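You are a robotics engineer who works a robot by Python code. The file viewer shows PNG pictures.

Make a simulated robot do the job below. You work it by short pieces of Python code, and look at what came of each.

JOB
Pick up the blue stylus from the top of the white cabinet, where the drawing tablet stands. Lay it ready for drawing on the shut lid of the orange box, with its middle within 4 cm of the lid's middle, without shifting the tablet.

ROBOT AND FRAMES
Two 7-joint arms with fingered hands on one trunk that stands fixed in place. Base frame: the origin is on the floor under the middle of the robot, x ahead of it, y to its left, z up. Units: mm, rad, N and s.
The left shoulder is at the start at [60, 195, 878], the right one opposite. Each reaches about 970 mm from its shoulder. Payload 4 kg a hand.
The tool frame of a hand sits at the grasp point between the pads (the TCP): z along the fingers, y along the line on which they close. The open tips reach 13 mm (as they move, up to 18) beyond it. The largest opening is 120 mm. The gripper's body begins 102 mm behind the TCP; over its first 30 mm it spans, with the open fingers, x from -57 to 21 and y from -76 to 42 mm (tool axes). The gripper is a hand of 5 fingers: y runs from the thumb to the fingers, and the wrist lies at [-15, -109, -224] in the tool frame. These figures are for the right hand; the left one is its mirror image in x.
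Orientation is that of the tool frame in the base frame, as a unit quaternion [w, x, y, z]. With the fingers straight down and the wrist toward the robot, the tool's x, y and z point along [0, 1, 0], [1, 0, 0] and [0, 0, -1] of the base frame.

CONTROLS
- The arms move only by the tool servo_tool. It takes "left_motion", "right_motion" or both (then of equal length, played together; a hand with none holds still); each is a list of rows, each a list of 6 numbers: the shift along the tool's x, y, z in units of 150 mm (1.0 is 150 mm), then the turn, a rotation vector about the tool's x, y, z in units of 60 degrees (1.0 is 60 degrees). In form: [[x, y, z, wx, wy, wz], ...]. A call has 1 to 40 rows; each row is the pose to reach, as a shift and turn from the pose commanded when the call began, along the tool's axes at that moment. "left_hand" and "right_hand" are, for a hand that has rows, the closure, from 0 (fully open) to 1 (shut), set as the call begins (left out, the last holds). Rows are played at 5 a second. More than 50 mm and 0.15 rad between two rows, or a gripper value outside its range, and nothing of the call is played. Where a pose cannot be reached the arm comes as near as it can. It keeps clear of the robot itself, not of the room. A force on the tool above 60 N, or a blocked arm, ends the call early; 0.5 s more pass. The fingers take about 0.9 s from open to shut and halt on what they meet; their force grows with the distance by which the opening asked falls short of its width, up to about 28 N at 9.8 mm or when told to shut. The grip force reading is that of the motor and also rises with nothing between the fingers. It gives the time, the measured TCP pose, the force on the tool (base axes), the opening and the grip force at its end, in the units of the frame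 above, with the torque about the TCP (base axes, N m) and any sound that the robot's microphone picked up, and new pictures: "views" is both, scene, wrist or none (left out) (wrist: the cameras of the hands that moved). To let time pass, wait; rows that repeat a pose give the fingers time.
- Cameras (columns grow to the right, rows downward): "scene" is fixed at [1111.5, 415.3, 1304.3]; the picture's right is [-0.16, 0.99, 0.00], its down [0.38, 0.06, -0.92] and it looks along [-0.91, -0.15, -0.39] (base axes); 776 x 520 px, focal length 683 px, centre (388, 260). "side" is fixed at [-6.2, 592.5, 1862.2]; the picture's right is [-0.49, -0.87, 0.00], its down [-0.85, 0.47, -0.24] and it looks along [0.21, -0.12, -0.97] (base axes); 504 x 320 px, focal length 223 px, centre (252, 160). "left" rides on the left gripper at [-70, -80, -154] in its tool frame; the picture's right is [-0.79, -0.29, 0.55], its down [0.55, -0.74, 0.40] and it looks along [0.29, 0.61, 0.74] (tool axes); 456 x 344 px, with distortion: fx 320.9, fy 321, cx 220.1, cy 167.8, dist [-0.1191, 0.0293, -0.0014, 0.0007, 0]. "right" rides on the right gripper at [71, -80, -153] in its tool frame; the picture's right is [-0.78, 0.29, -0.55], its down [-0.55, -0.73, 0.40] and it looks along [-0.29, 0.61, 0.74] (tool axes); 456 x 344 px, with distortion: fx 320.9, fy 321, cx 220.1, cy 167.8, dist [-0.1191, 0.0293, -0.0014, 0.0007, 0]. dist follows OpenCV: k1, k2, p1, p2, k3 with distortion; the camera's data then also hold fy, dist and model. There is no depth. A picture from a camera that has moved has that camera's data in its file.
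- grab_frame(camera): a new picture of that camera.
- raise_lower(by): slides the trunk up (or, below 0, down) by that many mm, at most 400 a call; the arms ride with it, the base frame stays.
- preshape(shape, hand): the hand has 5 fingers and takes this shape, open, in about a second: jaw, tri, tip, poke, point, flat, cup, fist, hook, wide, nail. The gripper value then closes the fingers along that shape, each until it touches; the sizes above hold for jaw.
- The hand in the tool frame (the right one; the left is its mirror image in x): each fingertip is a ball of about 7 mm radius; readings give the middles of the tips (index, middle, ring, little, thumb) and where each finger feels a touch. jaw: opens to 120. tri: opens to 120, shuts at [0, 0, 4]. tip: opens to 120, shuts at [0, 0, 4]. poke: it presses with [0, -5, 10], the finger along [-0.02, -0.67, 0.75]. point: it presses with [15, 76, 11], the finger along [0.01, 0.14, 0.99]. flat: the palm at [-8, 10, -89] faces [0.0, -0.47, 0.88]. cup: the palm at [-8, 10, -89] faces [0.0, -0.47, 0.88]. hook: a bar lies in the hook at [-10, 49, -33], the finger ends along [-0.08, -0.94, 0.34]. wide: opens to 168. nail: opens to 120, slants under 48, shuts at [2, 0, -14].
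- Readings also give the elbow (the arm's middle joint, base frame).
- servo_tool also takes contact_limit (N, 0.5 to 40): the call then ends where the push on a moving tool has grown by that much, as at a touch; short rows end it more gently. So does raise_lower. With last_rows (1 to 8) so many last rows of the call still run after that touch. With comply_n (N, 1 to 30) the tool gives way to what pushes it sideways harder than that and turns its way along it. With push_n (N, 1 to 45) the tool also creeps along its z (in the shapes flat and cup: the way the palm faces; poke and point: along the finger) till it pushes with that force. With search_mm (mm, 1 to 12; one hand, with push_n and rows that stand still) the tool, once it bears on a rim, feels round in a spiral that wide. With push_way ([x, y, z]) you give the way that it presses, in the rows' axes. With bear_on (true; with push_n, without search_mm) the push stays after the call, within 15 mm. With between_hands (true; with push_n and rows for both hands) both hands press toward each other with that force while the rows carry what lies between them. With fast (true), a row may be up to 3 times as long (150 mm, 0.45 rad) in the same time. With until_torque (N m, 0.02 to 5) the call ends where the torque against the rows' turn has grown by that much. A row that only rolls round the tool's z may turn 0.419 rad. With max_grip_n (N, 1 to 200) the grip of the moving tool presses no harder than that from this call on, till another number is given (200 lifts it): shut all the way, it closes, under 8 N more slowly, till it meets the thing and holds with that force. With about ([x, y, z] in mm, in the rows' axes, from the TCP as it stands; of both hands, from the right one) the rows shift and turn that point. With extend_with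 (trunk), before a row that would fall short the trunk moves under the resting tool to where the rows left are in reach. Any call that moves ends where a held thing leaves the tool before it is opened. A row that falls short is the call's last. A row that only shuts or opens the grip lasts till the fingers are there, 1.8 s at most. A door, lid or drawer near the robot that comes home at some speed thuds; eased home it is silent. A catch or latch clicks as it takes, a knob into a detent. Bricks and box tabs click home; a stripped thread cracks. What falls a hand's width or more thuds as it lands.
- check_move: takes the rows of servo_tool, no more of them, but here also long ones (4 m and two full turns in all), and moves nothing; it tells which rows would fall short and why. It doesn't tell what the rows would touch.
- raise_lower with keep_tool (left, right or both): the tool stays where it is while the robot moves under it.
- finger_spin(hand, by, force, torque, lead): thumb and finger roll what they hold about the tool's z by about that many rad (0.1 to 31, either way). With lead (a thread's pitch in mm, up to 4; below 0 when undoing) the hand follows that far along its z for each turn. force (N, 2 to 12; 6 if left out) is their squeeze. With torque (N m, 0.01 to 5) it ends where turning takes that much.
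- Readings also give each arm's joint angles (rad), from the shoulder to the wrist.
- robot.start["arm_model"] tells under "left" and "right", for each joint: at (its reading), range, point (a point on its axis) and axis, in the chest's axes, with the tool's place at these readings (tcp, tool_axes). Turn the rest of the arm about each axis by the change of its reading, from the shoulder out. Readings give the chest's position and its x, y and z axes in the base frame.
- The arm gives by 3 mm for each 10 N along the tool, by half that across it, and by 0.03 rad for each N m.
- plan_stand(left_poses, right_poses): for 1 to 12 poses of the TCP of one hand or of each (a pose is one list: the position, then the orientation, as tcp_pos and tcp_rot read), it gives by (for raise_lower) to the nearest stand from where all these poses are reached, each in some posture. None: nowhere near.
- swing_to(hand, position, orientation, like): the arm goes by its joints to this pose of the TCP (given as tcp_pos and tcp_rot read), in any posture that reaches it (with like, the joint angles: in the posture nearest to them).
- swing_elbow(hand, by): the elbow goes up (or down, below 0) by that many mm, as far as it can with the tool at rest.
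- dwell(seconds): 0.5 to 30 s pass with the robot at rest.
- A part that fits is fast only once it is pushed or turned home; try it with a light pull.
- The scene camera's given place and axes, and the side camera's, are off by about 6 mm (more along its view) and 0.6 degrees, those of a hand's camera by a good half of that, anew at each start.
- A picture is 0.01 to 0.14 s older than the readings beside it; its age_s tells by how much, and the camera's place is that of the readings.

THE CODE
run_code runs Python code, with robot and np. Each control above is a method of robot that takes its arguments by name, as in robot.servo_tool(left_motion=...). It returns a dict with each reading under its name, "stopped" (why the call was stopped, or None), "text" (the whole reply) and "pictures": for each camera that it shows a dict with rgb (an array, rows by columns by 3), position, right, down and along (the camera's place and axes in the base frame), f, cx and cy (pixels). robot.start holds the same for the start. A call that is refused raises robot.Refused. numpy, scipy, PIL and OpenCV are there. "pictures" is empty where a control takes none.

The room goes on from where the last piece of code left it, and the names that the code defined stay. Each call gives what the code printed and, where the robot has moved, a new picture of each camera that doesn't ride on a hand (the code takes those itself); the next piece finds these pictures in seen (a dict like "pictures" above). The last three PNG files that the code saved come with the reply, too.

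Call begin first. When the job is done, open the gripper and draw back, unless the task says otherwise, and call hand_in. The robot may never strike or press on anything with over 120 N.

Request:
begin()

```text
The code runs in /workdir/runs/start0.
clock: 0.0
left_tcp_pos: [346.1, 401.3, 1025.2]
left_tcp_rot: [-0.001, 0.707, 0.707, 0.0]
left_wrist_force: [0.9, -0.2, 0.4]
left_moment: [0.01, 0.0, 0.0]
left_gripper_width: 119.7
left_grasp_force: 0.0
left_shape: jaw
left_fingertips: [[-6.5, 67.6, 5.3], [11.3, 66.9, 4.8], [27.7, 67.9, 0.1], [43.4, 68.8, -18.2], [-0.2, -67.3, 2.6]]
left_joint angles: [0.358, -0.553, 0.134, 1.955, -0.079, 1.028, -0.321]
left_elbow: [-82.6, 250.7, 1198.9]
right_tcp_pos: [563.4, 25.8, 1036.9]
right_tcp_rot: [0.001, 0.708, 0.707, 0.0]
right_wrist_force: [0.5, -0.1, 0.2]
right_moment: [0.01, 0.0, -0.01]
right_gripper_width: 119.8
right_grasp_force: 0.0
right_shape: jaw
right_fingertips: [[5.7, 66.1, 6.0], [-11.0, 67.5, 4.2], [-28.2, 67.1, -0.8], [-42.8, 69.5, -18.2], [-0.5, -67.3, 2.4]]
right_joint angles: [-0.271, 0.393, 0.464, 1.271, 2.283, -1.248, -2.412]
right_elbow: [216.2, -245.9, 1194.2]
trunk travel left (down, up): [-300.0, 290.0]
chest position: [1.7, 0.0, 877.3]
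chest axes: [[1.0, 0.0, -0.0009], [0.0, 1.0, -0.0006], [0.0009, 0.0006, 1.0]]
at 0 s; pictures: scene, side
```

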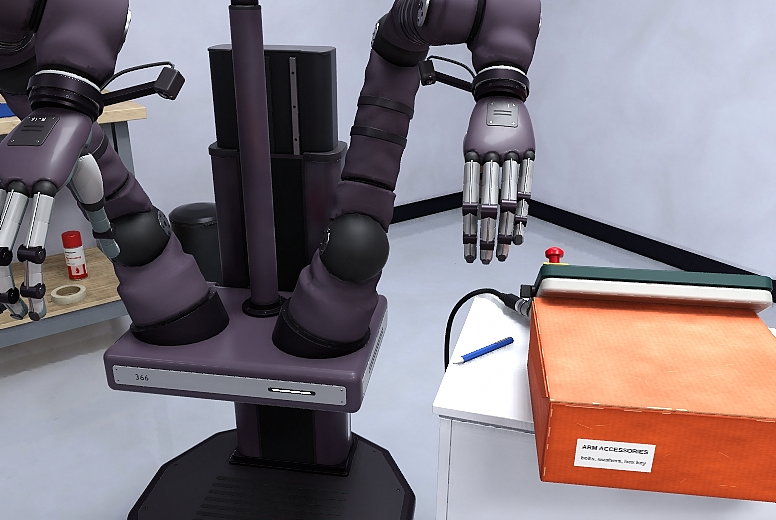

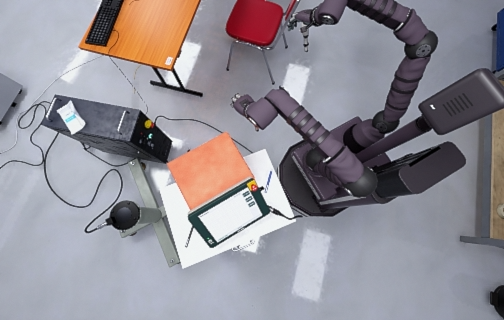

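```python
from PIL import Image
import cv2
print(robot.start.keys())
for k,v in robot.start['pictures'].items():
    print(k,{a:b for a,b in v.items() if a!='rgb'})
print(robot.start['arm_model'])
s=robot.start['pictures']['scene']['rgb']; d=robot.start['pictures']['side']['rgb']
Image.fromarray(s[220:520,400:776]).resize((1504,1200),Image.LANCZOS).save('a.png')
Image.fromarray(d[110:290,140:330]).resize((1330,1260),Image.LANCZOS).save('b.png')
r=robot.grab_frame(camera='left'); print(r.keys())
p=r['pictures']['left'];print({a:b for a,b in p.items() if a!='rgb'})
Image.fromarray(p['rgb']).resize((912,688),Image.LANCZOS).save('c.png')
```

```text
dict_keys(['stopped', 'text', 'clock', 'left_tcp_pos', 'left_tcp_rot', 'left_wrist_force', 'left_moment', 'left_gripper_width', 'left_grasp_force', 'left_shape', 'left_fingertips', 'left_joint angles', 'left_elbow', 'right_tcp_pos', 'right_tcp_rot', 'right_wrist_force', 'right_moment', 'right_gripper_width', 'right_grasp_force', 'right_shape', 'right_fingertips', 'right_joint angles', 'right_elbow', 'trunk travel left (down, up)', 'chest position', 'chest axes', 'pictures', 'arm_model'])
scene {'position': array([1111.5,  415.3, 1304.3]), 'right': array([-0.1594,  0.9872,  0.    ]), 'down': array([ 0.3814,  0.0616, -0.9223]), 'along': array([-0.9105, -0.147 , -0.3864]), 'f': 682.7, 'cx': 388.0, 'cy': 260.0, 'age_s': 0.091}
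right {'position': array([ 484.2,   98.6, 1190.3]), 'right': array([ 0.2917, -0.7852,  0.5463]), 'down': array([-0.7353, -0.5493, -0.3969]), 'along': array([ 0.6117, -0.2859, -0.7376]), 'f': 320.9, 'cx': 220.1, 'cy': 167.8, 'fy': 321.0, 'dist': array([-0.1191,  0.0293, -0.0014,  0.0007,  0.    ]), 'model': 'radial', 'age_s': 0.096}
left {'position': array([ 265.3,  331.4, 1178.2]), 'right': array([-0.2916, -0.7861, -0.5451]), 'down': array([-0.7357,  0.5484, -0.3974]), 'along': array([ 0.6113,  0.2851, -0.7382]), 'f': 320.9, 'cx': 220.1, 'cy': 167.8, 'fy': 321.0, 'dist': array([-0.1191,  0.0293, -0.0014,  0.0007,  0.    ]), 'model': 'radial', 'age_s': 0.076}
side {'position': array([  -6.2,  592.5, 1862.2]), 'right': array([-0.4862, -0.8739,  0.    ]), 'down': array([-0.8478,  0.4717, -0.2424]), 'along': array([ 0.2118, -0.1178, -0.9702]), 'f': 222.6, 'cx': 252.0, 'cy': 160.0, 'age_s': 0.081}
{'left': {'at': [0.35832, -0.55362, 0.13422, 1.95425, -0.07854, 1.0287, -0.32044], 'range': [[-2.25147, 2.25147], [-1.46608, 2.05949], [-2.56563, 2.56563], [0.03491, 2.56563], [-2.86234, 2.86234], [-2.00713, 2.00713], [-3.00197, 3.00197]], 'point': [[59.4, 137.2, -155.7], [59.2, 194.1, 0.5], [7.1, 206.5, 91.6], [-83.0, 248.4, 320.4], [20.2, 287.8, 365.4], [234.7, 414.2, 372.0], [276.9, 414.3, 316.1]], 'axis': [[-0.0008, 0.3423, 0.9396], [-0.3505, 0.8799, -0.3209], [0.4932, -0.1179, -0.8619], [-0.2408, 0.9336, -0.2655], [-0.9598, -0.2698, -0.0782], [-0.2514, 0.9492, -0.1892], [-0.6026, -0.0005, 0.7981]], 'slides': [False, False, False, False, False, False, False], 'tcp': [343.5, 399.4, 148.4], 'tool_axes': [[0.0, 1.0, 0.0006], [1.0, 0.0, 0.0009], [0.0009, 0.0006, -1.0]]}, 'right': {'at': [-0.2714, 0.3934, 0.46338, 1.27112, 2.28307, -1.24843, -2.41135], 'range': [[-2.25147, 2.25147],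 [-1.46608, 2.05949], [-2.56563, 2.56563], [0.03491, 2.56563], [-2.86234, 2.86234], [-2.00713, 2.00713], [-3.00197, 3.00197]], 'point': [[59.4, -138.1, -155.9], [59.2, -195.2, 0.2], [98.2, -218.5, 95.7], [214.5, -245.5, 314.7], [305.7, -189.9, 367.9], [452.7, 10.6, 383.6], [494.9, 10.6, 327.7]], 'axis': [[0.0008, 0.3435, -0.9392], [-0.2684, 0.9048, 0.3307], [0.3685, -0.2208, 0.9031], [-0.6379, 0.6466, 0.4184], [0.7549, 0.6325, 0.1735], [0.5323, -0.7454, 0.4013], [0.6025, 0.0006, -0.7981]], 'slides': [False, False, False, False, False, False, False], 'tcp': [561.6, 25.7, 160.0], 'tool_axes': [[0.0001, 1.0, 0.0008], [1.0, -0.0001, 0.0009], [0.0009, 0.0008, -1.0]]}}
dict_keys(['stopped', 'text', 'taken', 'pictures'])
{'position': array([ 265.3,  331.4, 1178.2]), 'right': array([-0.2916, -0.7861, -0.5451]), 'down': array([-0.7357,  0.5484, -0.3974]), 'along': array([ 0.6113,  0.2851, -0.7382]), 'f': 320.9, 'cx': 220.1, 'cy': 167.8, 'fy': 321.0, 'dist': array([-0.1191,  0.0293, -0.0014,  0.0007,  0.    ]), 'model': 'radial', 'age_s': 0.076}
at 0 s; pictures: a.png, b.png, c.png
```

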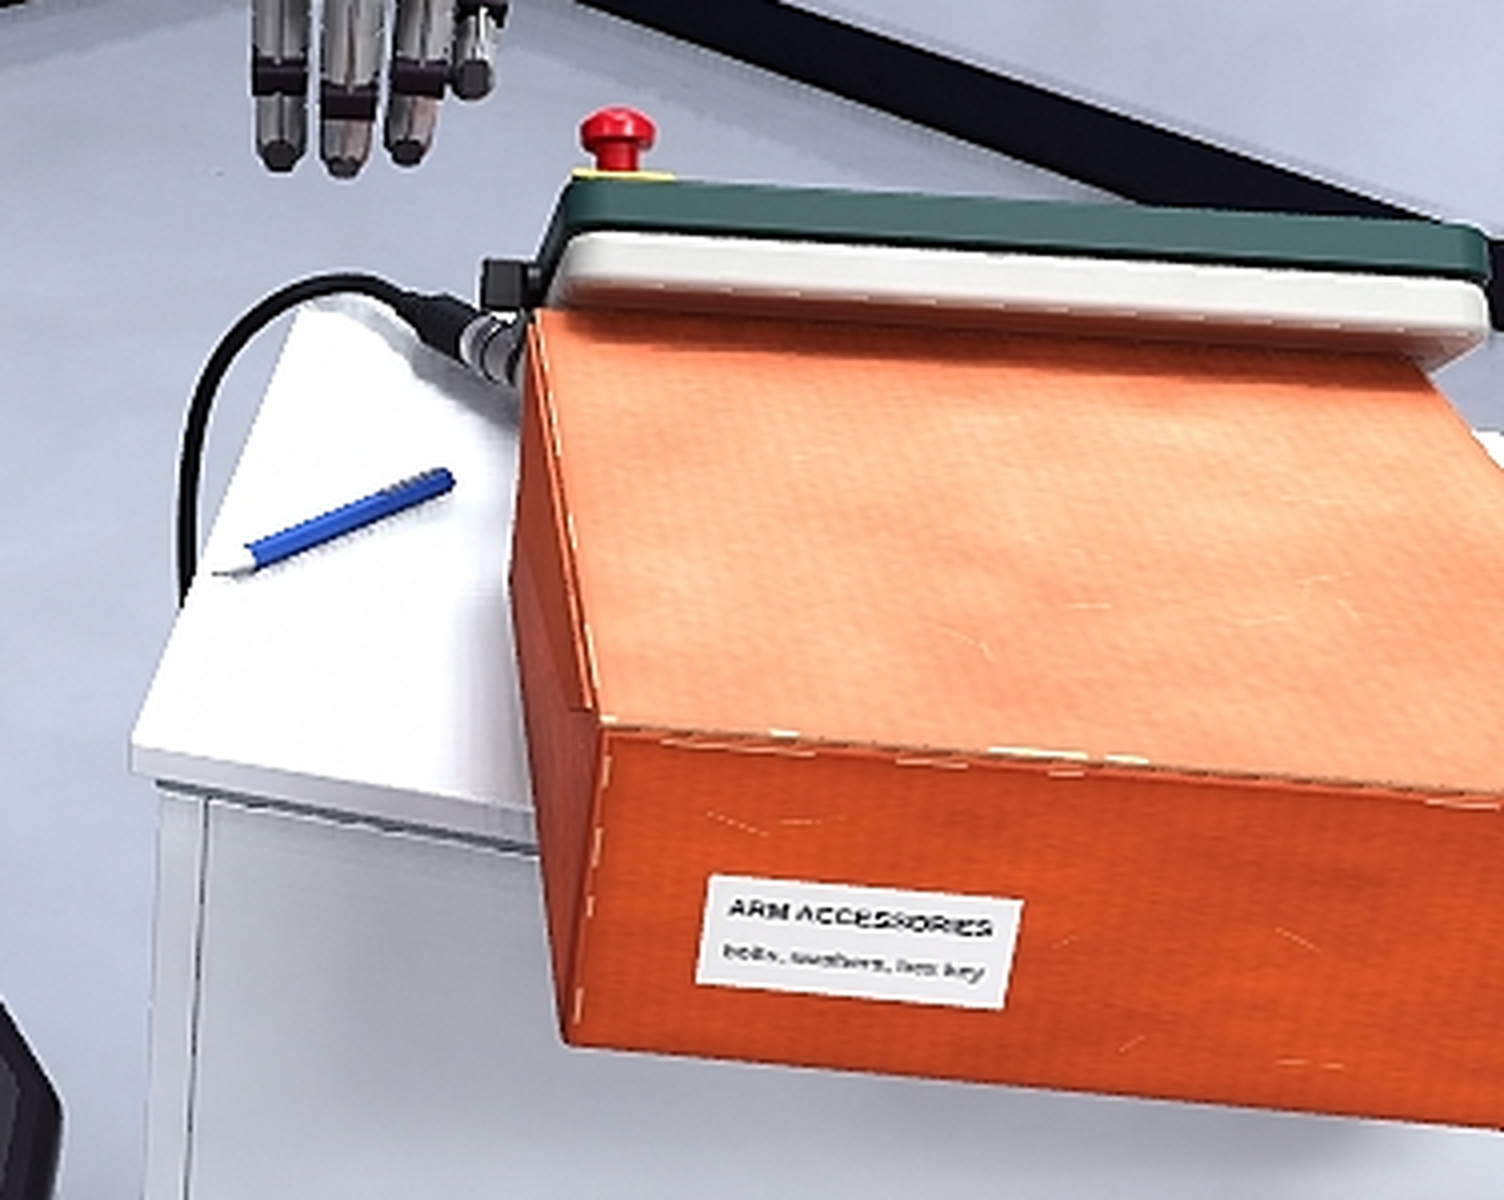

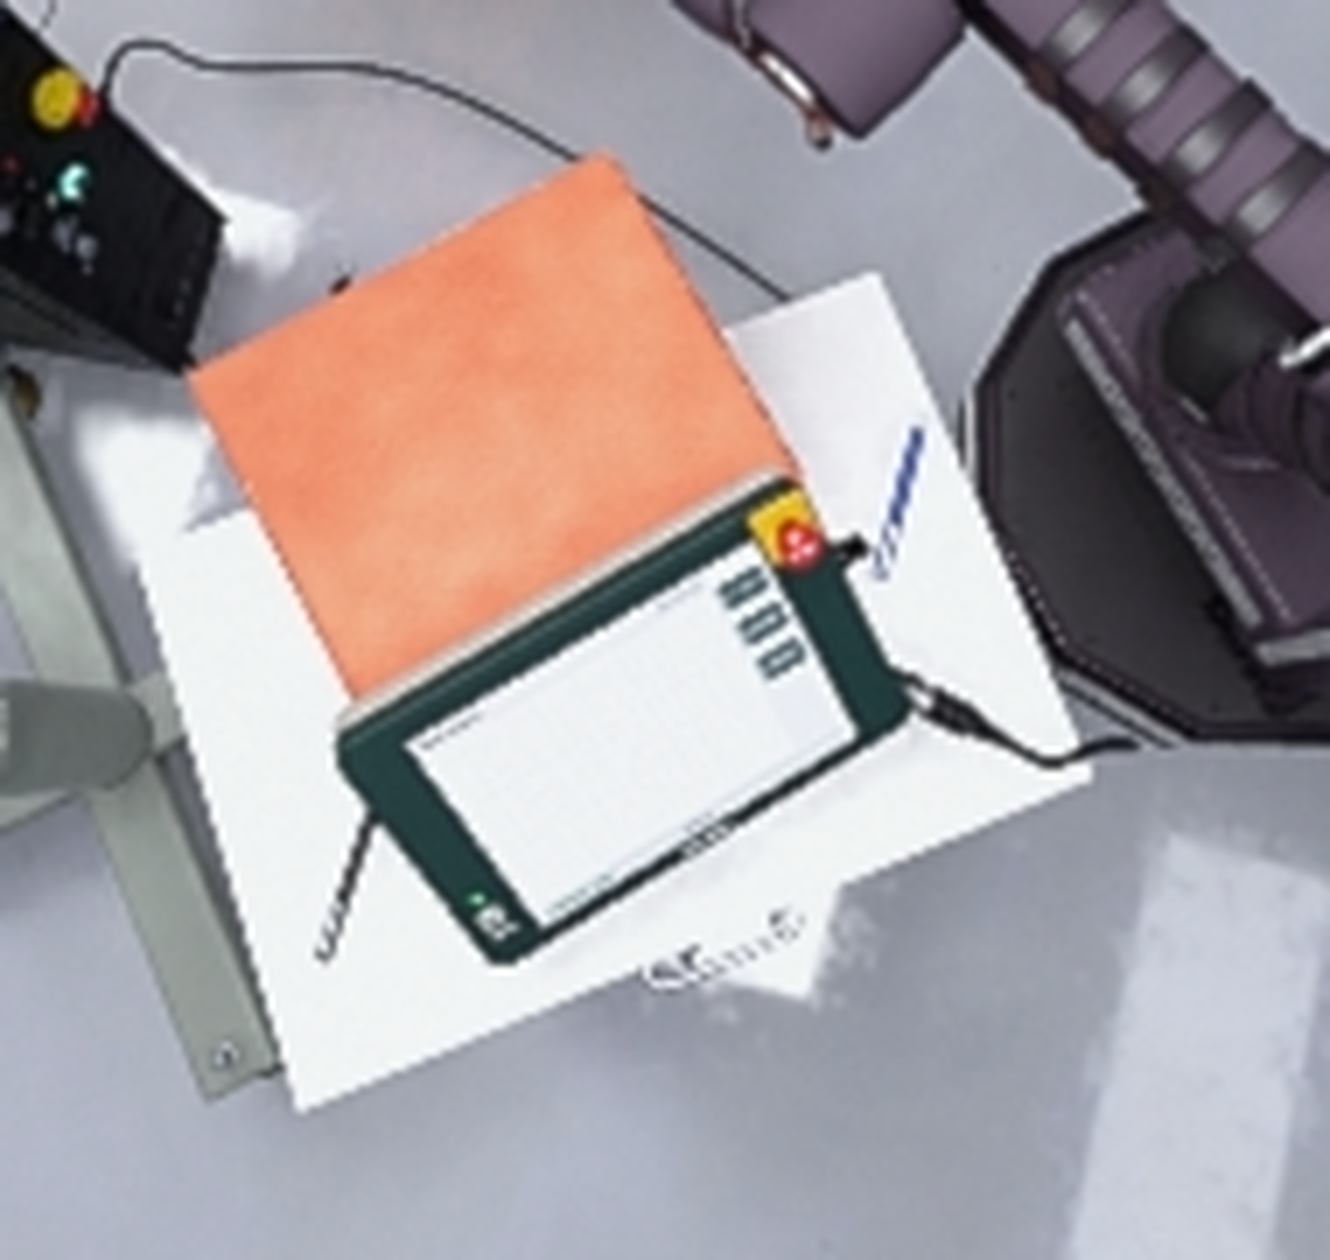

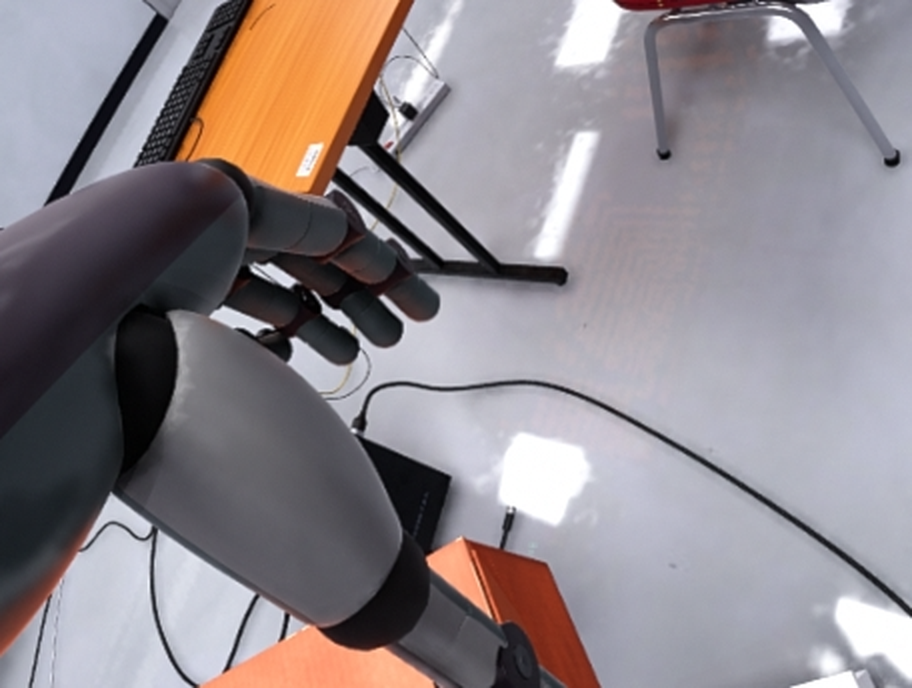

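```python
from scipy.spatial.transform import Rotation as Rot
def ray(p,u,v):
    if 'dist' in p:
        K=np.array([[p['f'],0,p['cx']],[0,p['fy'],p['cy']],[0,0,1]])
        x,y=cv2.undistortPoints(np.array([[[u,v]]],float),K,np.array(p['dist']))[0,0]
    else:
        x,y=(u-p['cx'])/p['f'],(v-p['cy'])/p['f']
    d=p['along']+x*p['right']+y*p['down']
    return np.array(p['position'],float),d/np.linalg.norm(d)
def tri(obs):
    A=np.zeros((3,3));b=np.zeros(3);L=[]
    for p,u,v in obs:
        o,d=ray(p,u,v);M=np.eye(3)-np.outer(d,d);A+=M;b+=M@o;L.append((o,M))
    X=np.linalg.solve(A,b)
    return X.round(1),[round(float(np.linalg.norm(M@(X-o))),1) for o,M in L]
def onz(p,u,v,z):
    o,d=ray(p,u,v);return (o+d*(z-o[2])/d[2]).round(1)
def proj(p,X):
    X=np.array(X,float)-p['position'];c=np.array([X@p['right'],X@p['down'],X@p['along']])
    if 'dist' in p:
        K=np.array([[p['f'],0,p['cx']],[0,p['fy'],p['cy']],[0,0,1]])
        return cv2.projectPoints(c[None],np.zeros(3),np.zeros(3),K,np.array(p['dist']))[0][0,0]
    return np.array([p['cx']+p['f']*c[0]/c[2],p['cy']+p['f']*c[1]/c[2]])
S0=robot.start['pictures']['scene'];D0=robot.start['pictures']['side']
sa=lambda x,y:(S0,400+x/4,220+y/4)
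sb=lambda x,y:(D0,140+x/7,110+y/7)
for n,a,b in [('blue start',(252,558),(920,428)),('end',(452,477),(877,578)),('cab corner front',(132,740),(875,272)),('cab corner rear',(300,305),(1093,778)),('box top near front',(603,722),(605,150)),('box top near rear',(533,310),(803,478)),('estop',(618,118),(797,545))]:
    print(n,tri([sa(*a),sb(*b)]))
```

```text
blue start (array([140.7, 388.6, 723.5]), [6.3, 6.3])
end (array([ 59.6, 470.8, 723.5]), [7.4, 7.4])
cab corner front (array([264.2, 353.8, 715.1]), [8.1, 8.1])
cab corner rear (array([-138.2,  401.3,  704.8]), [10.8, 10.8])
box top near front (array([404.7, 502.4, 835.6]), [5.0, 5.0])
box top near rear (array([133.7, 492.8, 840.6]), [7.2, 7.2])
estop (array([ 90.2, 522. , 905.6]), [7.4, 7.4])
at 0 s; pictures: none, as the robot has not moved
```

```python
def q2R(q): return Rot.from_quat([q[1],q[2],q[3],q[0]]).as_matrix()
def R2q(R):
    q=Rot.from_matrix(R).as_quat();return [float(q[3]),float(q[0]),float(q[1]),float(q[2])]
def Rdown(yaw):  # yaw of tool y in the base, deg
    a=np.radians(yaw);y=np.array([np.cos(a),np.sin(a),0]);z=np.array([0,0,-1.]);return np.column_stack([np.cross(y,z),y,z])
last=robot.start
def cur():
    return np.array(last['left_tcp_pos'],float),q2R(last['left_tcp_rot'])
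def rows_to(P,R,step=25,astep=0.1,n=None):
    p0,R0=cur()
    d=R0.T@(np.array(P,float)-p0);w=Rot.from_matrix(R0.T@R).as_rotvec()
    if n is None: n=max(1,int(np.ceil(max(np.linalg.norm(d)/step,np.linalg.norm(w)/astep))))
    return [[float(x) for x in np.r_[d*k/n/150,w*k/n/(np.pi/3)]] for k in range(1,n+1)]
def pose(P,R): return [float(x) for x in P]+R2q(R)
for name,ps in [('grasp45',[pose([108,422,720],Rdown(45)),pose([108,422,900],Rdown(45))]),
                ('grasp225',[pose([108,422,720],Rdown(225)),pose([108,422,900],Rdown(225))]),
                ('place45',[pose([270,660,845],Rdown(45))]),
                ('all',[pose([108,422,720],Rdown(45)),pose([108,422,950],Rdown(45)),pose([270,660,845],Rdown(45)),pose([270,660,950],Rdown(45))])]:
    try: print(name,robot.plan_stand(left_poses=ps)['text'])
    except Exception as e: print(name,e)
for P,y in [([108,422,1000],45),([108,422,720],45),([150,430,950],45)]:
    print(P,robot.check_move(left_motion=rows_to(P,Rdown(y)))['text'])
for n,b in [('far front',(187,375)),('far rear',(358,700)),('near front',(605,150)),('near rear',(803,478))]:
    print(n,onz(*sb(*b),838))
```

```text
grasp45 by: -100.0
grasp225 by: 0.0
place45 by: 0.0
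all by: -100.0
[108, 422, 1000] every row is in reach
left fingertips at the last pose, as now bent (base frame): [[158.0, 464.0, 995.0], [146.0, 476.0, 995.0], [135.0, 489.0, 1000.0], [125.0, 500.0, 1018.0], [59.0, 373.0, 998.0]]
[108, 422, 720] left hand would fall short: row 13, 14, 15, 16 (row 13: joint 1, 4 at its end (1 is at the shoulder); short by 12.0 mm and 0.017 rad; the last pose is in reach with the trunk moved by -100.0 mm; with extend_with the robot looks for a place from which the rows are in reach)
left fingertips at the last pose, as now bent (base frame): [[158.0, 463.0, 715.0], [146.0, 475.0, 715.0], [135.0, 488.0, 720.0], [125.0, 500.0, 738.0], [59.0, 373.0, 718.0]]
[150, 430, 950] every row is in reach
left fingertips at the last pose, as now bent (base frame): [[200.0, 472.0, 945.0], [188.0, 484.0, 945.0], [177.0, 497.0, 950.0], [167.0, 508.0, 968.0], [101.0, 381.0, 948.0]]
far front [398.1 828.6 838. ]
far rear [148.  819.5 838. ]
near front [404.4 507.5 838. ]
near rear [134.7 499.7 838. ]
at 0 s; pictures: scene, side
```

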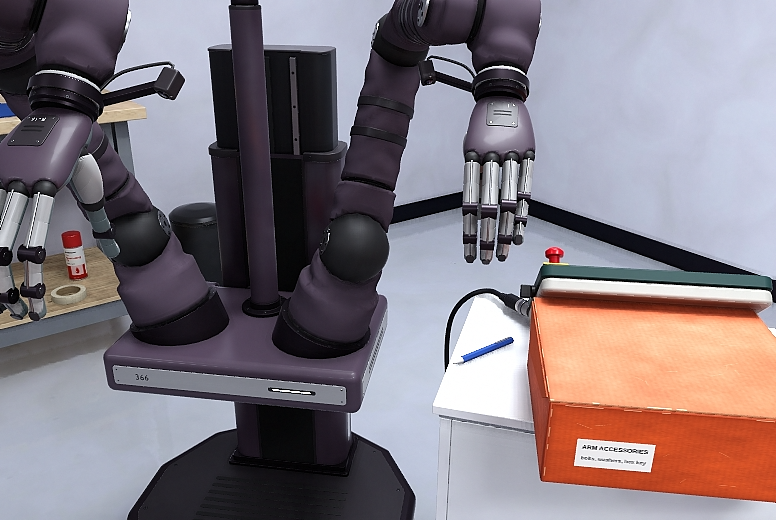

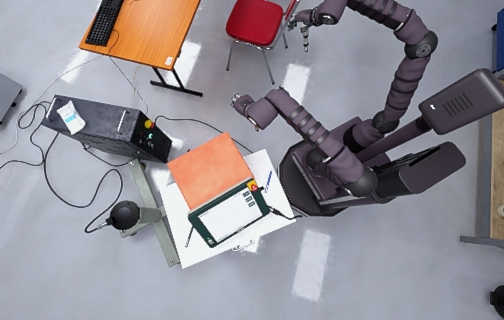

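```python
def go(P,R,step=25,astep=0.1,n=None,views='none',check=True,**kw):
    global last
    rows=rows_to(P,R,step,astep,n)
    if check:
        t=robot.check_move(left_motion=rows)['text']
        if not t.startswith('every row'):
            print('CHECK:',t);return None
    r=robot.servo_tool(left_motion=rows,views=views,**kw) if views!='none' else robot.servo_tool(left_motion=rows,**kw)
    last=r;show(r);return r
def show(r):
    print({k:(np.round(r[k],3).tolist() if not isinstance(r[k],(str,type(None))) else r[k]) for k in ['stopped','left_tcp_pos','left_tcp_rot','left_wrist_force','left_gripper_width','left_grasp_force','left_elbow','left_joint angles'] if k in r})
def snap(name,cam='left',k=2.5):
    p=robot.grab_frame(camera=cam)['pictures'][cam]
    im=Image.fromarray(p['rgb']);im.resize((int(im.width*k),int(im.height*k)),Image.LANCZOS).save(name);return p
last=robot.preshape(shape='nail',hand='left');print(last['text'])
go([150,350,1000],Rdown(45),left_hand=0.7)
print(last['text'])
L1=snap('a.png')
```

```text
clock: 0.9
left_tcp_pos: [346.2, 400.8, 1025.5]
left_tcp_rot: [-0.001, 0.707, 0.707, -0.001]
left_wrist_force: [-0.1, 0.3, 1.3]
left_moment: [-0.04, 0.02, -0.03]
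left_gripper_width: 119.8
left_grasp_force: 0.0
left_shape: nail
left_fingertips: [[-1.0, 66.4, 4.9], [7.5, -8.0, -52.5], [23.5, -11.2, -60.1], [37.3, -11.7, -67.3], [-0.6, -67.3, 1.0]]
left_joint angles: [0.36, -0.553, 0.136, 1.953, -0.079, 1.03, -0.318]
left_elbow: [-82.6, 250.7, 1198.9]
right_tcp_pos: [563.8, 27.4, 1037.6]
right_tcp_rot: [0.001, 0.708, 0.707, -0.001]
right_wrist_force: [-0.3, -0.8, -0.5]
right_moment: [0.03, -0.04, -0.01]
right_gripper_width: 119.8
right_grasp_force: 0.1
right_shape: jaw
right_fingertips: [[5.7, 66.1, 6.0], [-11.0, 67.5, 4.2], [-28.2, 67.1, -0.8], [-42.8, 69.5, -18.2], [-0.5, -67.3, 2.4]]
right_joint angles: [-0.271, 0.393, 0.463, 1.271, 2.285, -1.25, -2.414]
right_elbow: [216.2, -245.9, 1194.2]
trunk travel left (down, up): [-300.0, 290.0]
chest position: [1.7, -0.1, 877.3]
chest axes: [[1.0, 0.0, -0.0009], [0.0, 1.0, -0.0006], [0.0009, 0.0006, 1.0]]
{'stopped': None, 'left_tcp_pos': [148.8, 349.4, 998.4], 'left_tcp_rot': [0.001, 0.382, 0.924, 0.002], 'left_wrist_force': [0.9, -1.0, 0.0], 'left_gripper_width': 36.5, 'left_grasp_force': 0.1, 'left_elbow': [-246.9, 176.6, 1054.6], 'left_joint angles': [0.208, -1.203, 0.283, 2.409, -0.476, 1.36, 0.635]}
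clock: 4.2
left_tcp_pos: [148.8, 349.4, 998.4]
left_tcp_rot: [0.001, 0.382, 0.924, 0.002]
left_wrist_force: [0.9, -1.0, 0.0]
left_moment: [0.02, -0.01, 0.06]
left_gripper_width: 36.5
left_grasp_force: 0.1
left_shape: nail
left_fingertips: [[0.6, 24.8, -14.8], [8.1, -8.0, -55.6], [24.4, -9.2, -66.1], [37.0, -10.8, -73.0], [-0.1, -25.7, -13.9]]
left_joint angles: [0.208, -1.203, 0.283, 2.409, -0.476, 1.36, 0.635]
left_elbow: [-246.9, 176.6, 1054.6]
right_tcp_pos: [562.3, 26.2, 1037.9]
right_tcp_rot: [0.001, 0.708, 0.707, 0.0]
right_wrist_force: [0.6, 0.1, -0.1]
right_moment: [0.0, 0.0, 0.03]
right_gripper_width: 119.8
right_grasp_force: 0.1
right_shape: jaw
right_fingertips: [[5.7, 66.1, 6.0], [-11.0, 67.5, 4.2], [-28.2, 67.1, -0.8], [-42.8, 69.5, -18.2], [-0.5, -67.3, 2.4]]
right_joint angles: [-0.272, 0.394, 0.463, 1.269, 2.283, -1.25, -2.412]
right_elbow: [216.2, -245.9, 1194.2]
left joints allow a turn about the tool's z of: [2.443, 0.0]
trunk travel left (down, up): [-300.0, 290.0]
chest position: [-0.3, -0.1, 877.3]
chest axes: [[1.0, 0.0, -0.0003], [0.0, 1.0, -0.0003], [0.0003, 0.0003, 1.0]]
at 4 s; pictures: scene, side, a.png
```

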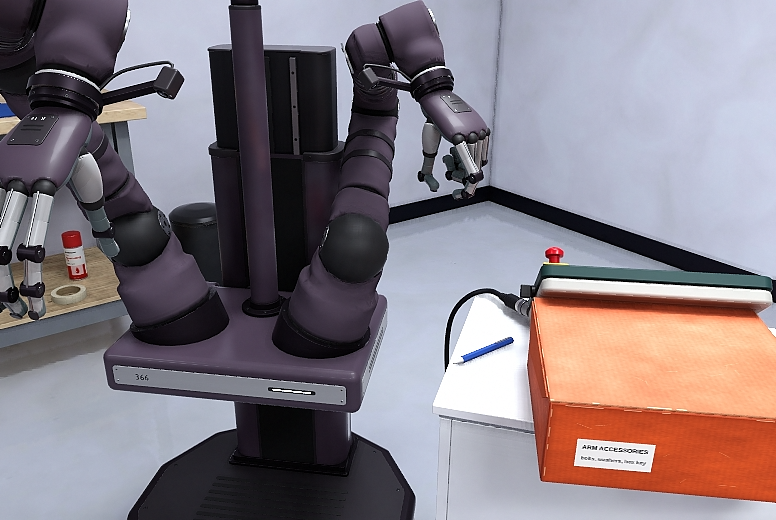

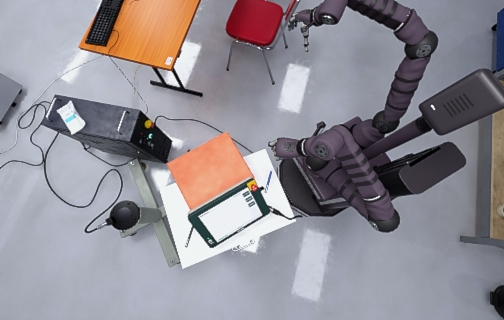

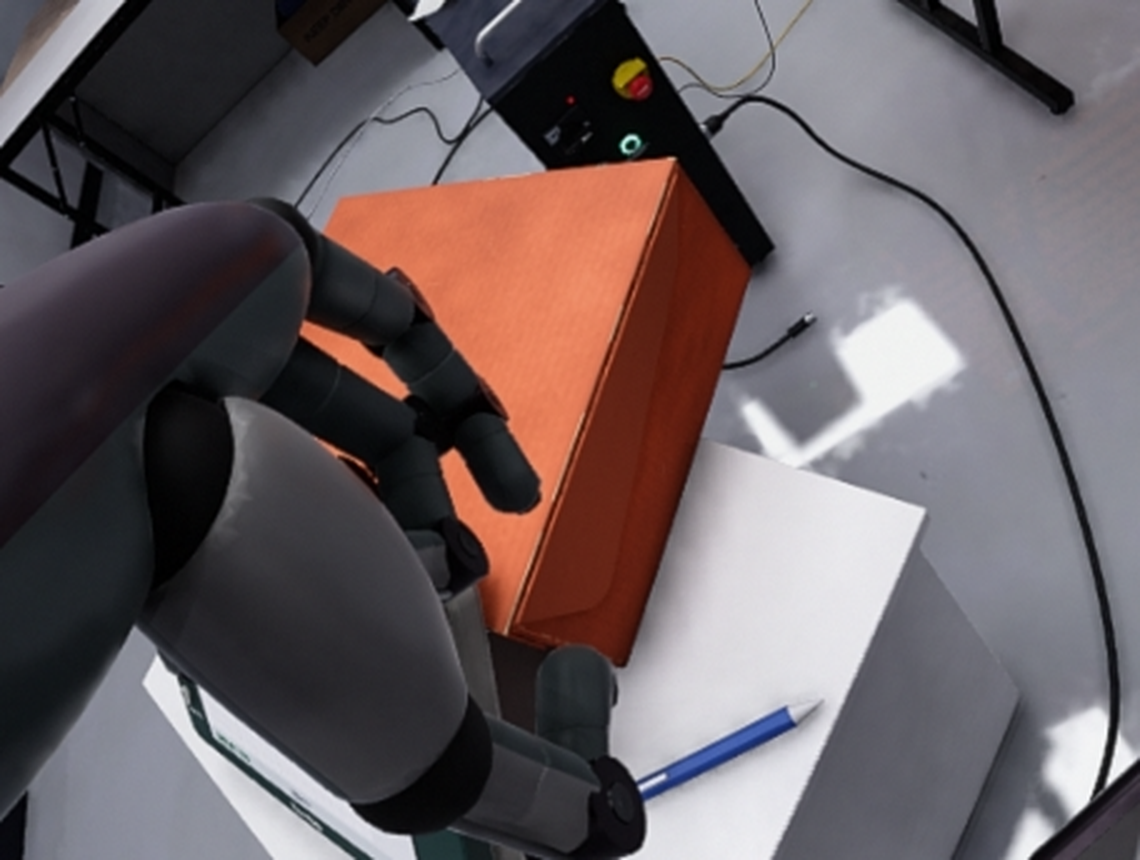

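```python
l1=lambda x,y:(L1,x/2.5-0.3,y/2.5-0.3)
for n,a,b in [('tip',(213,573),(822,700)),('blue start',(252,558),(790,716)),('cab corner front',(132,740),(924,509)),('box top near front',(603,722),(675,158)),('box bot near front',(567,1043),(751,265)),('box top near rear',(533,310),(508,634)),('box bot near rear',(510,580),(624,666))]:
    print(n,tri([sa(*a),l1(*b)]))
print(onz(*l1(338,198),838))
last=robot.raise_lower(by=-100);show(last)
L2=snap('a.png')
```

```text
tip (array([154.5, 370.5, 725.8]), [3.1, 3.1])
blue start (array([141.3, 384.6, 726.1]), [2.3, 2.3])
cab corner front (array([266.2, 348.5, 719.2]), [2.6, 2.6])
box top near front (array([410. , 497.3, 840.1]), [0.7, 0.7])
box bot near front (array([412.2, 497. , 723.2]), [0.9, 0.9])
box top near rear (array([131.3, 487.2, 841.7]), [1.8, 1.8])
box bot near rear (array([135.4, 488.7, 723.3]), [3.1, 3.1])
[405.  828.6 838. ]
{'stopped': None, 'left_tcp_pos': [149.5, 348.9, 985.6], 'left_tcp_rot': [-0.001, 0.384, 0.923, 0.001], 'left_wrist_force': [-0.6, 0.2, -0.4], 'left_gripper_width': 36.5, 'left_grasp_force': 0.0, 'left_elbow': [-248.5, 178.3, 1044.4], 'left_joint angles': [0.206, -1.203, 0.283, 2.417, -0.478, 1.356, 0.639]}
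at 5 s; pictures: scene, side, a.png
```

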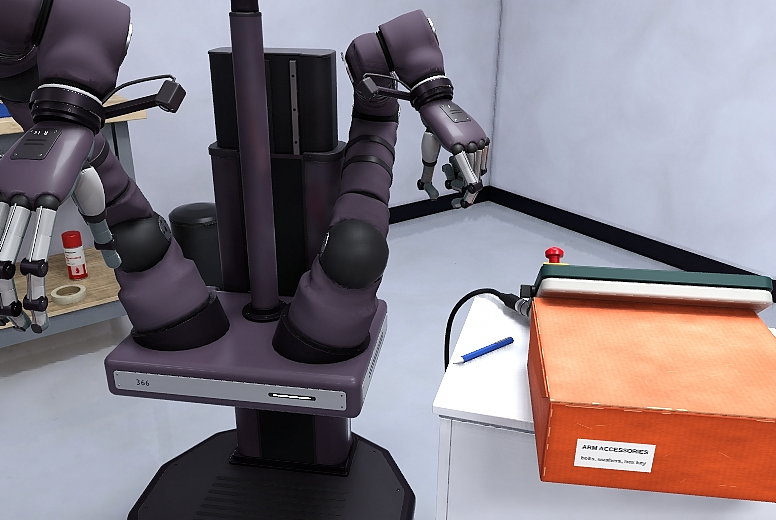

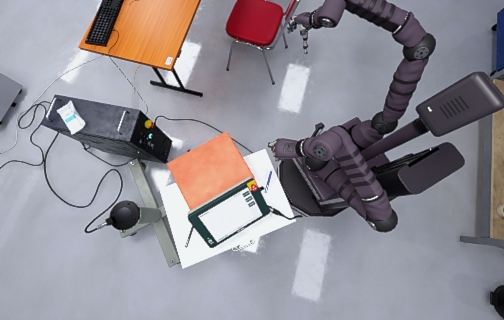

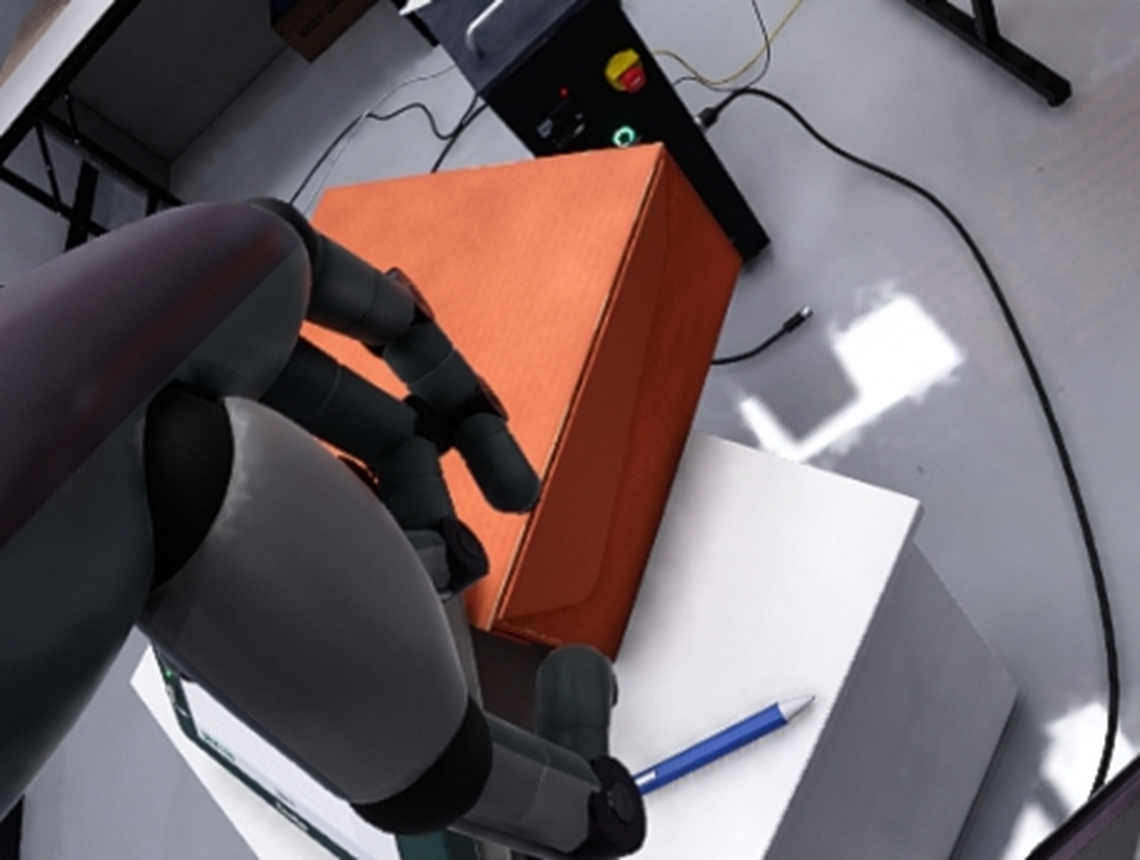

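```python
print(last['text'])
```

```text
clock: 5.0
left_tcp_pos: [149.5, 348.9, 985.6]
left_tcp_rot: [-0.001, 0.384, 0.923, 0.001]
left_wrist_force: [-0.6, 0.2, -0.4]
left_moment: [0.01, -0.01, 0.02]
left_gripper_width: 36.5
left_grasp_force: 0.0
left_shape: nail
left_fingertips: [[0.6, 24.8, -14.8], [8.1, -8.0, -55.6], [24.4, -9.2, -66.1], [37.0, -10.8, -73.0], [-0.1, -25.7, -13.9]]
left_joint angles: [0.206, -1.203, 0.283, 2.417, -0.478, 1.356, 0.639]
left_elbow: [-248.5, 178.3, 1044.4]
left hand out of reach, approached as far as the arm can: row 1 (row 1: the arm would meet the robot's body; short by 87.0 mm and 0.0 rad)
right_tcp_pos: [563.1, 25.5, 1024.4]
right_tcp_rot: [0.001, 0.708, 0.707, 0.0]
right_wrist_force: [0.7, 0.3, -0.6]
right_moment: [0.02, 0.0, 0.01]
right_gripper_width: 119.8
right_grasp_force: 0.1
right_shape: jaw
right_fingertips: [[5.7, 66.1, 6.0], [-11.0, 67.5, 4.2], [-28.2, 67.1, -0.8], [-42.8, 69.5, -18.2], [-0.5, -67.3, 2.4]]
right_joint angles: [-0.271, 0.393, 0.461, 1.279, 2.283, -1.243, -2.409]
right_elbow: [215.7, -247.0, 1184.5]
trunk travel left (down, up): [-287.0, 303.0]
chest position: [0.4, -0.2, 866.6]
chest axes: [[1.0, 0.0, -0.0002], [0.0, 1.0, -0.0003], [0.0002, 0.0003, 1.0]]
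at 5 s; pictures: none, as the robot has not moved
```

```python
from scipy.optimize import least_squares
AM=robot.start['arm_model']['left']
q0=np.array(AM['at']);RNG=np.array(AM['range']);PT=np.array(AM['point']);AX=np.array(AM['axis']);AX/=np.linalg.norm(AX,axis=1)[:,None]
def fk(q,chest):
    R=np.eye(3);t=np.zeros(3);pts=[]
    for i in range(7):
        pts.append(R@PT[i]+t+chest)
        Ri=Rot.from_rotvec(AX[i]*(q[i]-q0[i])).as_matrix()
        t=t+R@(PT[i]-Ri@PT[i]);R=R@Ri
    return R@np.array(AM['tcp'])+t+chest,R@np.array(AM['tool_axes']).T,np.array(pts)
print(fk(last['left_joint angles'],np.array(last['chest position'])))
def ik(P,R,chest,qi,fix=None):
    def f(q):
        p,Rr,_=fk(q,chest)
        e=np.r_[p-P,200*Rot.from_matrix(Rr@R.T).as_rotvec()]
        if fix is not None: e=np.r_[e,100*(q[fix[0]]-fix[1])]
        return e
    s=least_squares(f,np.clip(qi,RNG[:,0]+.02,RNG[:,1]-.02),bounds=(RNG[:,0]+.01,RNG[:,1]-.01),max_nfev=60)
    return s.x,np.linalg.norm(s.fun)
rng=np.random.default_rng(0)
import time
for dz in [-200,-100,0,200,290]:
    ch=np.array([0,0,877.+dz]);sol=[]
    for k in range(14):
        q,e=ik(np.array([110,415,712.]),Rdown(45),ch,rng.uniform(RNG[:,0],RNG[:,1]))
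        if e<1: sol.append(q)
    print('dz',dz)
    for q in sorted(sol,key=lambda q:q[0]): print('  ',q.round(2),fk(q,ch)[2][3].round())
```

```text
(array([148.09884748, 347.97168779, 986.26904474]), array([[-7.06174846e-01,  7.08036890e-01,  9.46080030e-04],
       [ 7.08035073e-01,  7.06168421e-01,  3.69069265e-03],
       [ 1.94505490e-03,  3.27613202e-03, -9.99993327e-01]]), array([[  59.8       ,  137.        ,  710.9       ],
       [  59.60016589,  193.90959689,  867.09650396],
       [ -36.95108346,  187.89693172,  909.62983332],
       [-247.40376524,  178.46384185, 1043.21031673],
       [-152.05652066,  193.82050921, 1113.21514311],
       [  60.40144829,  281.01627976, 1209.59604903],
       [  90.29869925,  311.04935523, 1153.83021035]]))
dz -200
   [ 0.66 -1.22 -0.44  2.4   2.67 -0.97  2.88] [-203.   76.  884.]
   [ 0.67 -1.24 -0.02  2.56 -0.34  0.95  0.08] [-193.   60.  887.]
   [ 0.89 -1.18  0.    2.52 -0.12  0.89 -0.17] [-136.   24.  919.]
dz -100
   [ 0.14 -1.45 -0.59  2.55  2.05 -1.14 -2.9 ] [-286.  193.  855.]
   [ 0.18 -1.43 -0.6   2.56  2.08 -1.09 -2.93] [-284.  182.  866.]
   [ 2.19 -0.92  0.25  2.56  1.07  1.11 -1.61] [ 215.   85. 1076.]
   [ 2.19 -0.92  0.25  2.56  1.08  1.11 -1.61] [ 217.   86. 1076.]
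dz 0
dz 200
dz 290
   [-2.24 -1.19  2.27  2.44  2.5   1.56 -2.87] [ 245.  496. 1174.]
   [ 0.31  1.85 -0.74  2.54  0.1  -1.83  0.82] [ 367.  271. 1010.]
   [ 0.36  1.77 -0.73  2.55  0.05 -1.82  0.73] [ 368.  295. 1027.]
   [ 0.37  1.76 -0.73  2.56  0.04 -1.82  0.71] [ 368.  301. 1030.]
   [ 1.01  1.12 -0.78  2.44  2.46  1.5  -2.98] [ 211.  513. 1191.]
   [ 1.42  0.95 -0.44  2.42  2.36  1.29  2.99] [  91.  542. 1229.]
at 5 s; pictures: none, as the robot has not moved
```

```python
def rod(a,t):
    K=np.array([[0,-a[2],a[1]],[a[2],0,-a[0]],[-a[1],a[0],0]]);return np.eye(3)+np.sin(t)*K+(1-np.cos(t))*K@K
TCP0=np.array(AM['tcp']);TA=np.array(AM['tool_axes']).T
def fkj(q,chest):
    R=np.eye(3);t=np.zeros(3);pts=[];ax=[]
    for i in range(7):
        pts.append(R@PT[i]+t+chest);ax.append(R@AX[i])
        Ri=rod(AX[i],q[i]-q0[i]);t=t+R@(PT[i]-Ri@PT[i]);R=R@Ri
    p=R@TCP0+t+chest;pts=np.array(pts);ax=np.array(ax)
    J=np.vstack([np.cross(ax,p-pts).T,200*ax.T])
    return p,R@TA,pts,J
def ik2(P,R,chest,q,it=60,center=0.0):
    q=np.array(q,float)
    for k in range(it):
        p,Rr,pts,J=fkj(q,chest)
        e=np.r_[P-p,200*Rot.from_matrix(R@Rr.T).as_rotvec()]
        if np.linalg.norm(e)<0.2 and center==0: break
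        Ji=J.T@np.linalg.inv(J@J.T+100*np.eye(6))
        dq=Ji@e
        m=np.abs(dq).max()
        if m>0.4:dq*=0.4/m
        q=np.clip(q+dq,RNG[:,0],RNG[:,1])
    return q,np.linalg.norm(e)
def margin(q): return np.minimum(q-RNG[:,0],RNG[:,1]-q)
def Rg(yaw,ty=0,tx=0): return Rdown(yaw)@Rot.from_rotvec([0,np.radians(ty),0]).as_matrix()@Rot.from_rotvec([np.radians(tx),0,0]).as_matrix()
t0=time.time()
for dz in [-300,-200,240,290]:
  for ty in [0]:
    ch=np.array([0,0,877.+dz]);sol=[]
    for k in range(120):
        q,e=ik2(np.array([110,415,712.]),Rg(45,ty),ch,rng.uniform(RNG[:,0],RNG[:,1]),40)
        if e<1 and all(np.abs(q-s).max()>0.3 for s in sol): sol.append(q)
    print('dz',dz,'ty',ty)
    for q in sorted(sol,key=lambda q:q[0]): print('  ',q.round(2),fkj(q,ch)[2][3].round(),margin(q).min().round(2))
print(time.time()-t0)
```

```text
dz -300 ty 0
   [-0.66 -1.2  -0.06  2.02  1.99 -2.01 -2.52] [-189.  432.  663.] 0.0
   [-0.63 -1.24  0.12  2.35 -0.89  1.97  0.97] [-203.  420.  655.] 0.04
   [ 0.19 -1.18 -0.23  2.07  2.43 -1.4  -3.  ] [-248.  204.  753.] 0.0
   [ 0.2  -1.2   0.07  2.31 -0.59  1.38  0.46] [-249.  188.  752.] 0.26
   [ 0.62 -1.16  0.06  2.26 -0.31  1.19  0.12] [-191.   85.  804.] 0.3
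   [ 0.76 -1.13 -0.3   2.15  2.86 -1.16  2.8 ] [-169.   68.  818.] 0.0
   [ 1.14 -1.09  0.06  2.18  0.13  1.14 -0.38] [-62.   8. 854.] 0.37
   [ 1.42 -1.07 -0.29  2.26 -2.86 -1.18  2.17] [  5.  -7. 864.] 0.0
   [ 1.46 -1.05  0.06  2.13  0.4   1.2  -0.68] [ 31.  -4. 870.] 0.41
   [ 1.87 -1.01  0.06  2.08  0.68  1.38 -1.  ] [144.  19. 873.] 0.38
   [ 2.   -1.03 -0.22  2.31 -2.51 -1.42  1.74] [169.  21. 867.] 0.25
   [ 2.2  -0.99  0.07  2.05  0.87  1.56 -1.21] [223.  63. 863.] 0.05
dz -200 ty 0
   [-0.74 -1.45 -0.13  2.3   1.89 -2.01 -2.47] [-193.  443.  670.] 0.0
   [-0.07 -1.37 -0.31  2.32  2.15 -1.44 -2.79] [-277.  264.  764.] 0.1
   [ 0.23 -1.31 -0.38  2.35  2.33 -1.21 -3.  ] [-267.  179.  815.] 0.0
   [ 0.54 -1.24 -0.43  2.38  2.56 -1.03  3.  ] [-225.  100.  866.] 0.0
   [ 0.86 -1.18 -0.45  2.44  2.86 -0.91  2.66] [-157.   38.  911.] 0.0
   [ 0.91 -1.18  0.    2.51 -0.1   0.89 -0.18] [-132.   22.  921.] 0.05
   [ 1.34 -1.09  0.04  2.43  0.34  0.93 -0.68] [ -7.  -8. 961.] 0.14
   [ 1.42 -1.09 -0.37  2.54 -2.86 -0.93  2.03] [ -1. -13. 959.] 0.0
   [ 1.84 -1.03  0.1   2.36  0.73  1.14 -1.14] [136.  12. 972.] 0.21
   [ 2.25 -1.02  0.16  2.33  0.96  1.39 -1.4 ] [240.  67. 955.] 0.0
dz 240 ty 0
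   [-2.25 -1.02  2.2   2.54  2.37  1.51 -2.91] [ 231.  497. 1184.] 0.0
   [ 0.62  1.3  -1.17  2.56  2.49  1.71 -2.59] [ 319.  435. 1116.] 0.0
   [ 1.    0.94 -0.85  2.54  2.34  1.45 -3.  ] [ 197.  509. 1202.] 0.0
   [ 1.41  0.78 -0.48  2.53  2.28  1.24  3.  ] [  86.  526. 1238.] 0.0
dz 290 ty 0
   [-2.25 -1.2   2.26  2.44  2.5   1.57 -2.86] [ 249.  494. 1172.] 0.0
   [-0.27 -1.47 -2.04  2.51  0.29 -0.66 -2.15] [-271.  321. 1142.] 0.0
   [ 0.17  2.06 -0.77  2.52  0.24 -1.82  1.08] [349. 200. 964.] 0.0
   [ 0.37  1.77 -1.2   2.51  2.86  1.82 -2.14] [ 366.  313. 1037.] 0.0
   [ 0.43  1.67 -0.71  2.57 -0.01 -1.81  0.61] [ 365.  328. 1050.] 0.0
   [ 1.04  1.1  -0.76  2.43  2.45  1.49 -3.  ] [ 202.  517. 1195.] 0.0
   [ 1.4   0.96 -0.46  2.42  2.37  1.3   3.  ] [  96.  541. 1227.] 0.0
   [2.25 1.02 0.26 2.42 2.35 0.9  2.38] [-134.  485. 1226.] 0.0
8.231477975845337
at 5 s; pictures: none, as the robot has not moved
```

```python
for n,a,b in [('knob end',(485,283),(865,545)),('knob root',(540,285),(838,556)),('conn',(470,340),(935,702)),('tablet top corner',(572,182),(797,485))]:
    print(n,tri([sa(*a),sb(*b)]))
def ikq1(P,R,chest,q,q1):
    q=np.array(q,float)
    for k in range(80):
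        p,Rr,pts,J=fkj(q,chest)
        e=np.r_[P-p,200*Rot.from_matrix(R@Rr.T).as_rotvec(),200*(q1-q[0])]
        if np.linalg.norm(e)<0.2: break
        J=np.vstack([J,[200,0,0,0,0,0,0]])
        dq=J.T@np.linalg.solve(J@J.T+30*np.eye(7),e);m=np.abs(dq).max()
        if m>0.3:dq*=0.3/m
        q=np.clip(q+dq,RNG[:,0],RNG[:,1])
    return q,np.linalg.norm(e)
for dz in [-200,-260]:
    ch=np.array([0,0,877.+dz]);q=np.array([2.0,-1.0,0.06,2.1,0.75,1.45,-1.1])
    for P,y in [([114,412,712],45),([130,380,760],45),([160,360,850],45),([200,350,950],45),([300,330,1000],45),([270,500,930],45),([270,660,930],45),([270,660,835],45)]:
        q,e=ikq1(np.array(P,float),Rg(y,6),ch,q,1.95)
        print(dz,P,round(e,1),q.round(2),fkj(q,ch)[2][3].round())
```

```text
knob end (array([ 76.6, 477. , 824.2]), [7.4, 7.4])
knob root (array([ 78.8, 497.7, 826.2]), [6.2, 6.2])
conn (array([-36.3, 479.3, 742.5]), [8.4, 8.4])
tablet top corner (array([124.6, 503.3, 891.6]), [6.8, 6.8])
-200 [114, 412, 712] 0.2 [ 1.95 -1.12  0.16  2.38  0.79  1.15 -1.2 ] [176.  -2. 949.]
-200 [130, 380, 760] 0.1 [ 1.95 -1.23  0.15  2.29  0.75  1.31 -1.07] [183. -32. 921.]
-200 [160, 360, 850] 0.0 [ 1.95 -1.23  0.16  2.02  0.72  1.51 -0.88] [183. -31. 921.]
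-200 [200, 350, 950] 0.0 [ 1.95 -1.13  0.2   1.65  0.72  1.68 -0.67] [178.  -4. 947.]
-200 [300, 330, 1000] 0.0 [ 1.95 -1.06  0.41  1.35  0.73  1.72 -0.35] [181.  14. 958.]
-200 [270, 500, 930] 0.0 [ 1.95 -0.79  0.52  1.51  0.59  1.34 -0.53] [ 160.   95. 1002.]
-200 [270, 660, 930] 0.0 [ 1.95 -0.3   0.78  1.16  0.2   1.23 -0.38] [ 112.  253. 1023.]
-200 [270, 660, 835] 0.0 [ 1.95 -0.38  0.74  1.5   0.32  0.97 -0.49] [ 121.  228. 1025.]
-260 [114, 412, 712] 0.0 [ 1.95 -1.11  0.13  2.22  0.73  1.28 -1.11] [174.   0. 891.]
-260 [130, 380, 760] 0.1 [ 1.95 -1.19  0.11  2.11  0.71  1.43 -1.  ] [179. -20. 873.]
-260 [160, 360, 850] 0.0 [ 1.95 -1.15  0.13  1.81  0.7   1.62 -0.82] [177. -11. 882.]
-260 [200, 350, 950] 0.0 [ 1.95 -1.01  0.18  1.39  0.71  1.8  -0.59] [168.  29. 911.]
-260 [300, 330, 1000] 0.0 [ 1.95 -0.91  0.44  1.05  0.68  1.84 -0.25] [169.  59. 926.]
-260 [270, 500, 930] 0.0 [ 1.95 -0.7   0.53  1.27  0.53  1.48 -0.44] [151. 125. 953.]
-260 [270, 660, 930] 0.0 [ 1.95 -0.17  0.95  0.88  0.    1.42 -0.26] [102. 291. 956.]
-260 [270, 660, 835] 0.0 [ 1.95 -0.34  0.75  1.3   0.26  1.13 -0.43] [117. 240. 964.]
at 5 s; pictures: none, as the robot has not moved
```

```python
go([350,330,1020],Rdown(35))
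last=robot.raise_lower(by=-210,keep_tool='left');print(last['text'])
```

```text
{'stopped': None, 'left_tcp_pos': [348.8, 331.4, 1020.7], 'left_tcp_rot': [0.0, 0.462, 0.887, 0.0], 'left_wrist_force': [0.5, 0.0, -0.4], 'left_gripper_width': 36.5, 'left_grasp_force': 0.0, 'left_elbow': [-107.6, 241.6, 1174.9], 'left_joint angles': [0.276, -0.62, 0.415, 2.155, -0.55, 1.098, 0.784]}
clock: 11.8
left_tcp_pos: [348.7, 330.9, 1022.6]
left_tcp_rot: [0.0, 0.462, 0.887, -0.001]
left_wrist_force: [0.5, 0.6, 0.4]
left_moment: [0.0, 0.01, 0.01]
left_gripper_width: 36.5
left_grasp_force: 0.1
left_shape: nail
left_fingertips: [[0.6, 24.8, -14.8], [8.1, -8.0, -55.6], [24.4, -9.2, -66.1], [37.0, -10.8, -73.0], [-0.1, -25.7, -13.9]]
left_joint angles: [0.272, -0.319, 0.616, 1.337, -0.644, 1.684, 0.66]
left_elbow: [-15.2, 272.4, 992.2]
right_tcp_pos: [562.9, 26.3, 814.9]
right_tcp_rot: [0.001, 0.708, 0.707, 0.0]
right_wrist_force: [0.1, 0.1, -0.6]
right_moment: [0.01, 0.01, -0.01]
right_gripper_width: 119.8
right_grasp_force: 0.0
right_shape: jaw
right_fingertips: [[5.7, 66.1, 6.0], [-11.0, 67.5, 4.2], [-28.2, 67.1, -0.8], [-42.8, 69.5, -18.2], [-0.5, -67.3, 2.4]]
right_joint angles: [-0.269, 0.393, 0.468, 1.271, 2.281, -1.251, -2.412]
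right_elbow: [212.3, -245.0, 971.1]
trunk travel left (down, up): [-77.0, 513.0]
chest position: [1.5, 0.4, 655.1]
chest axes: [[1.0, 0.0, -0.001], [0.0, 1.0, -0.0005], [0.001, 0.0005, 1.0]]
at 12 s; pictures: scene, side
```

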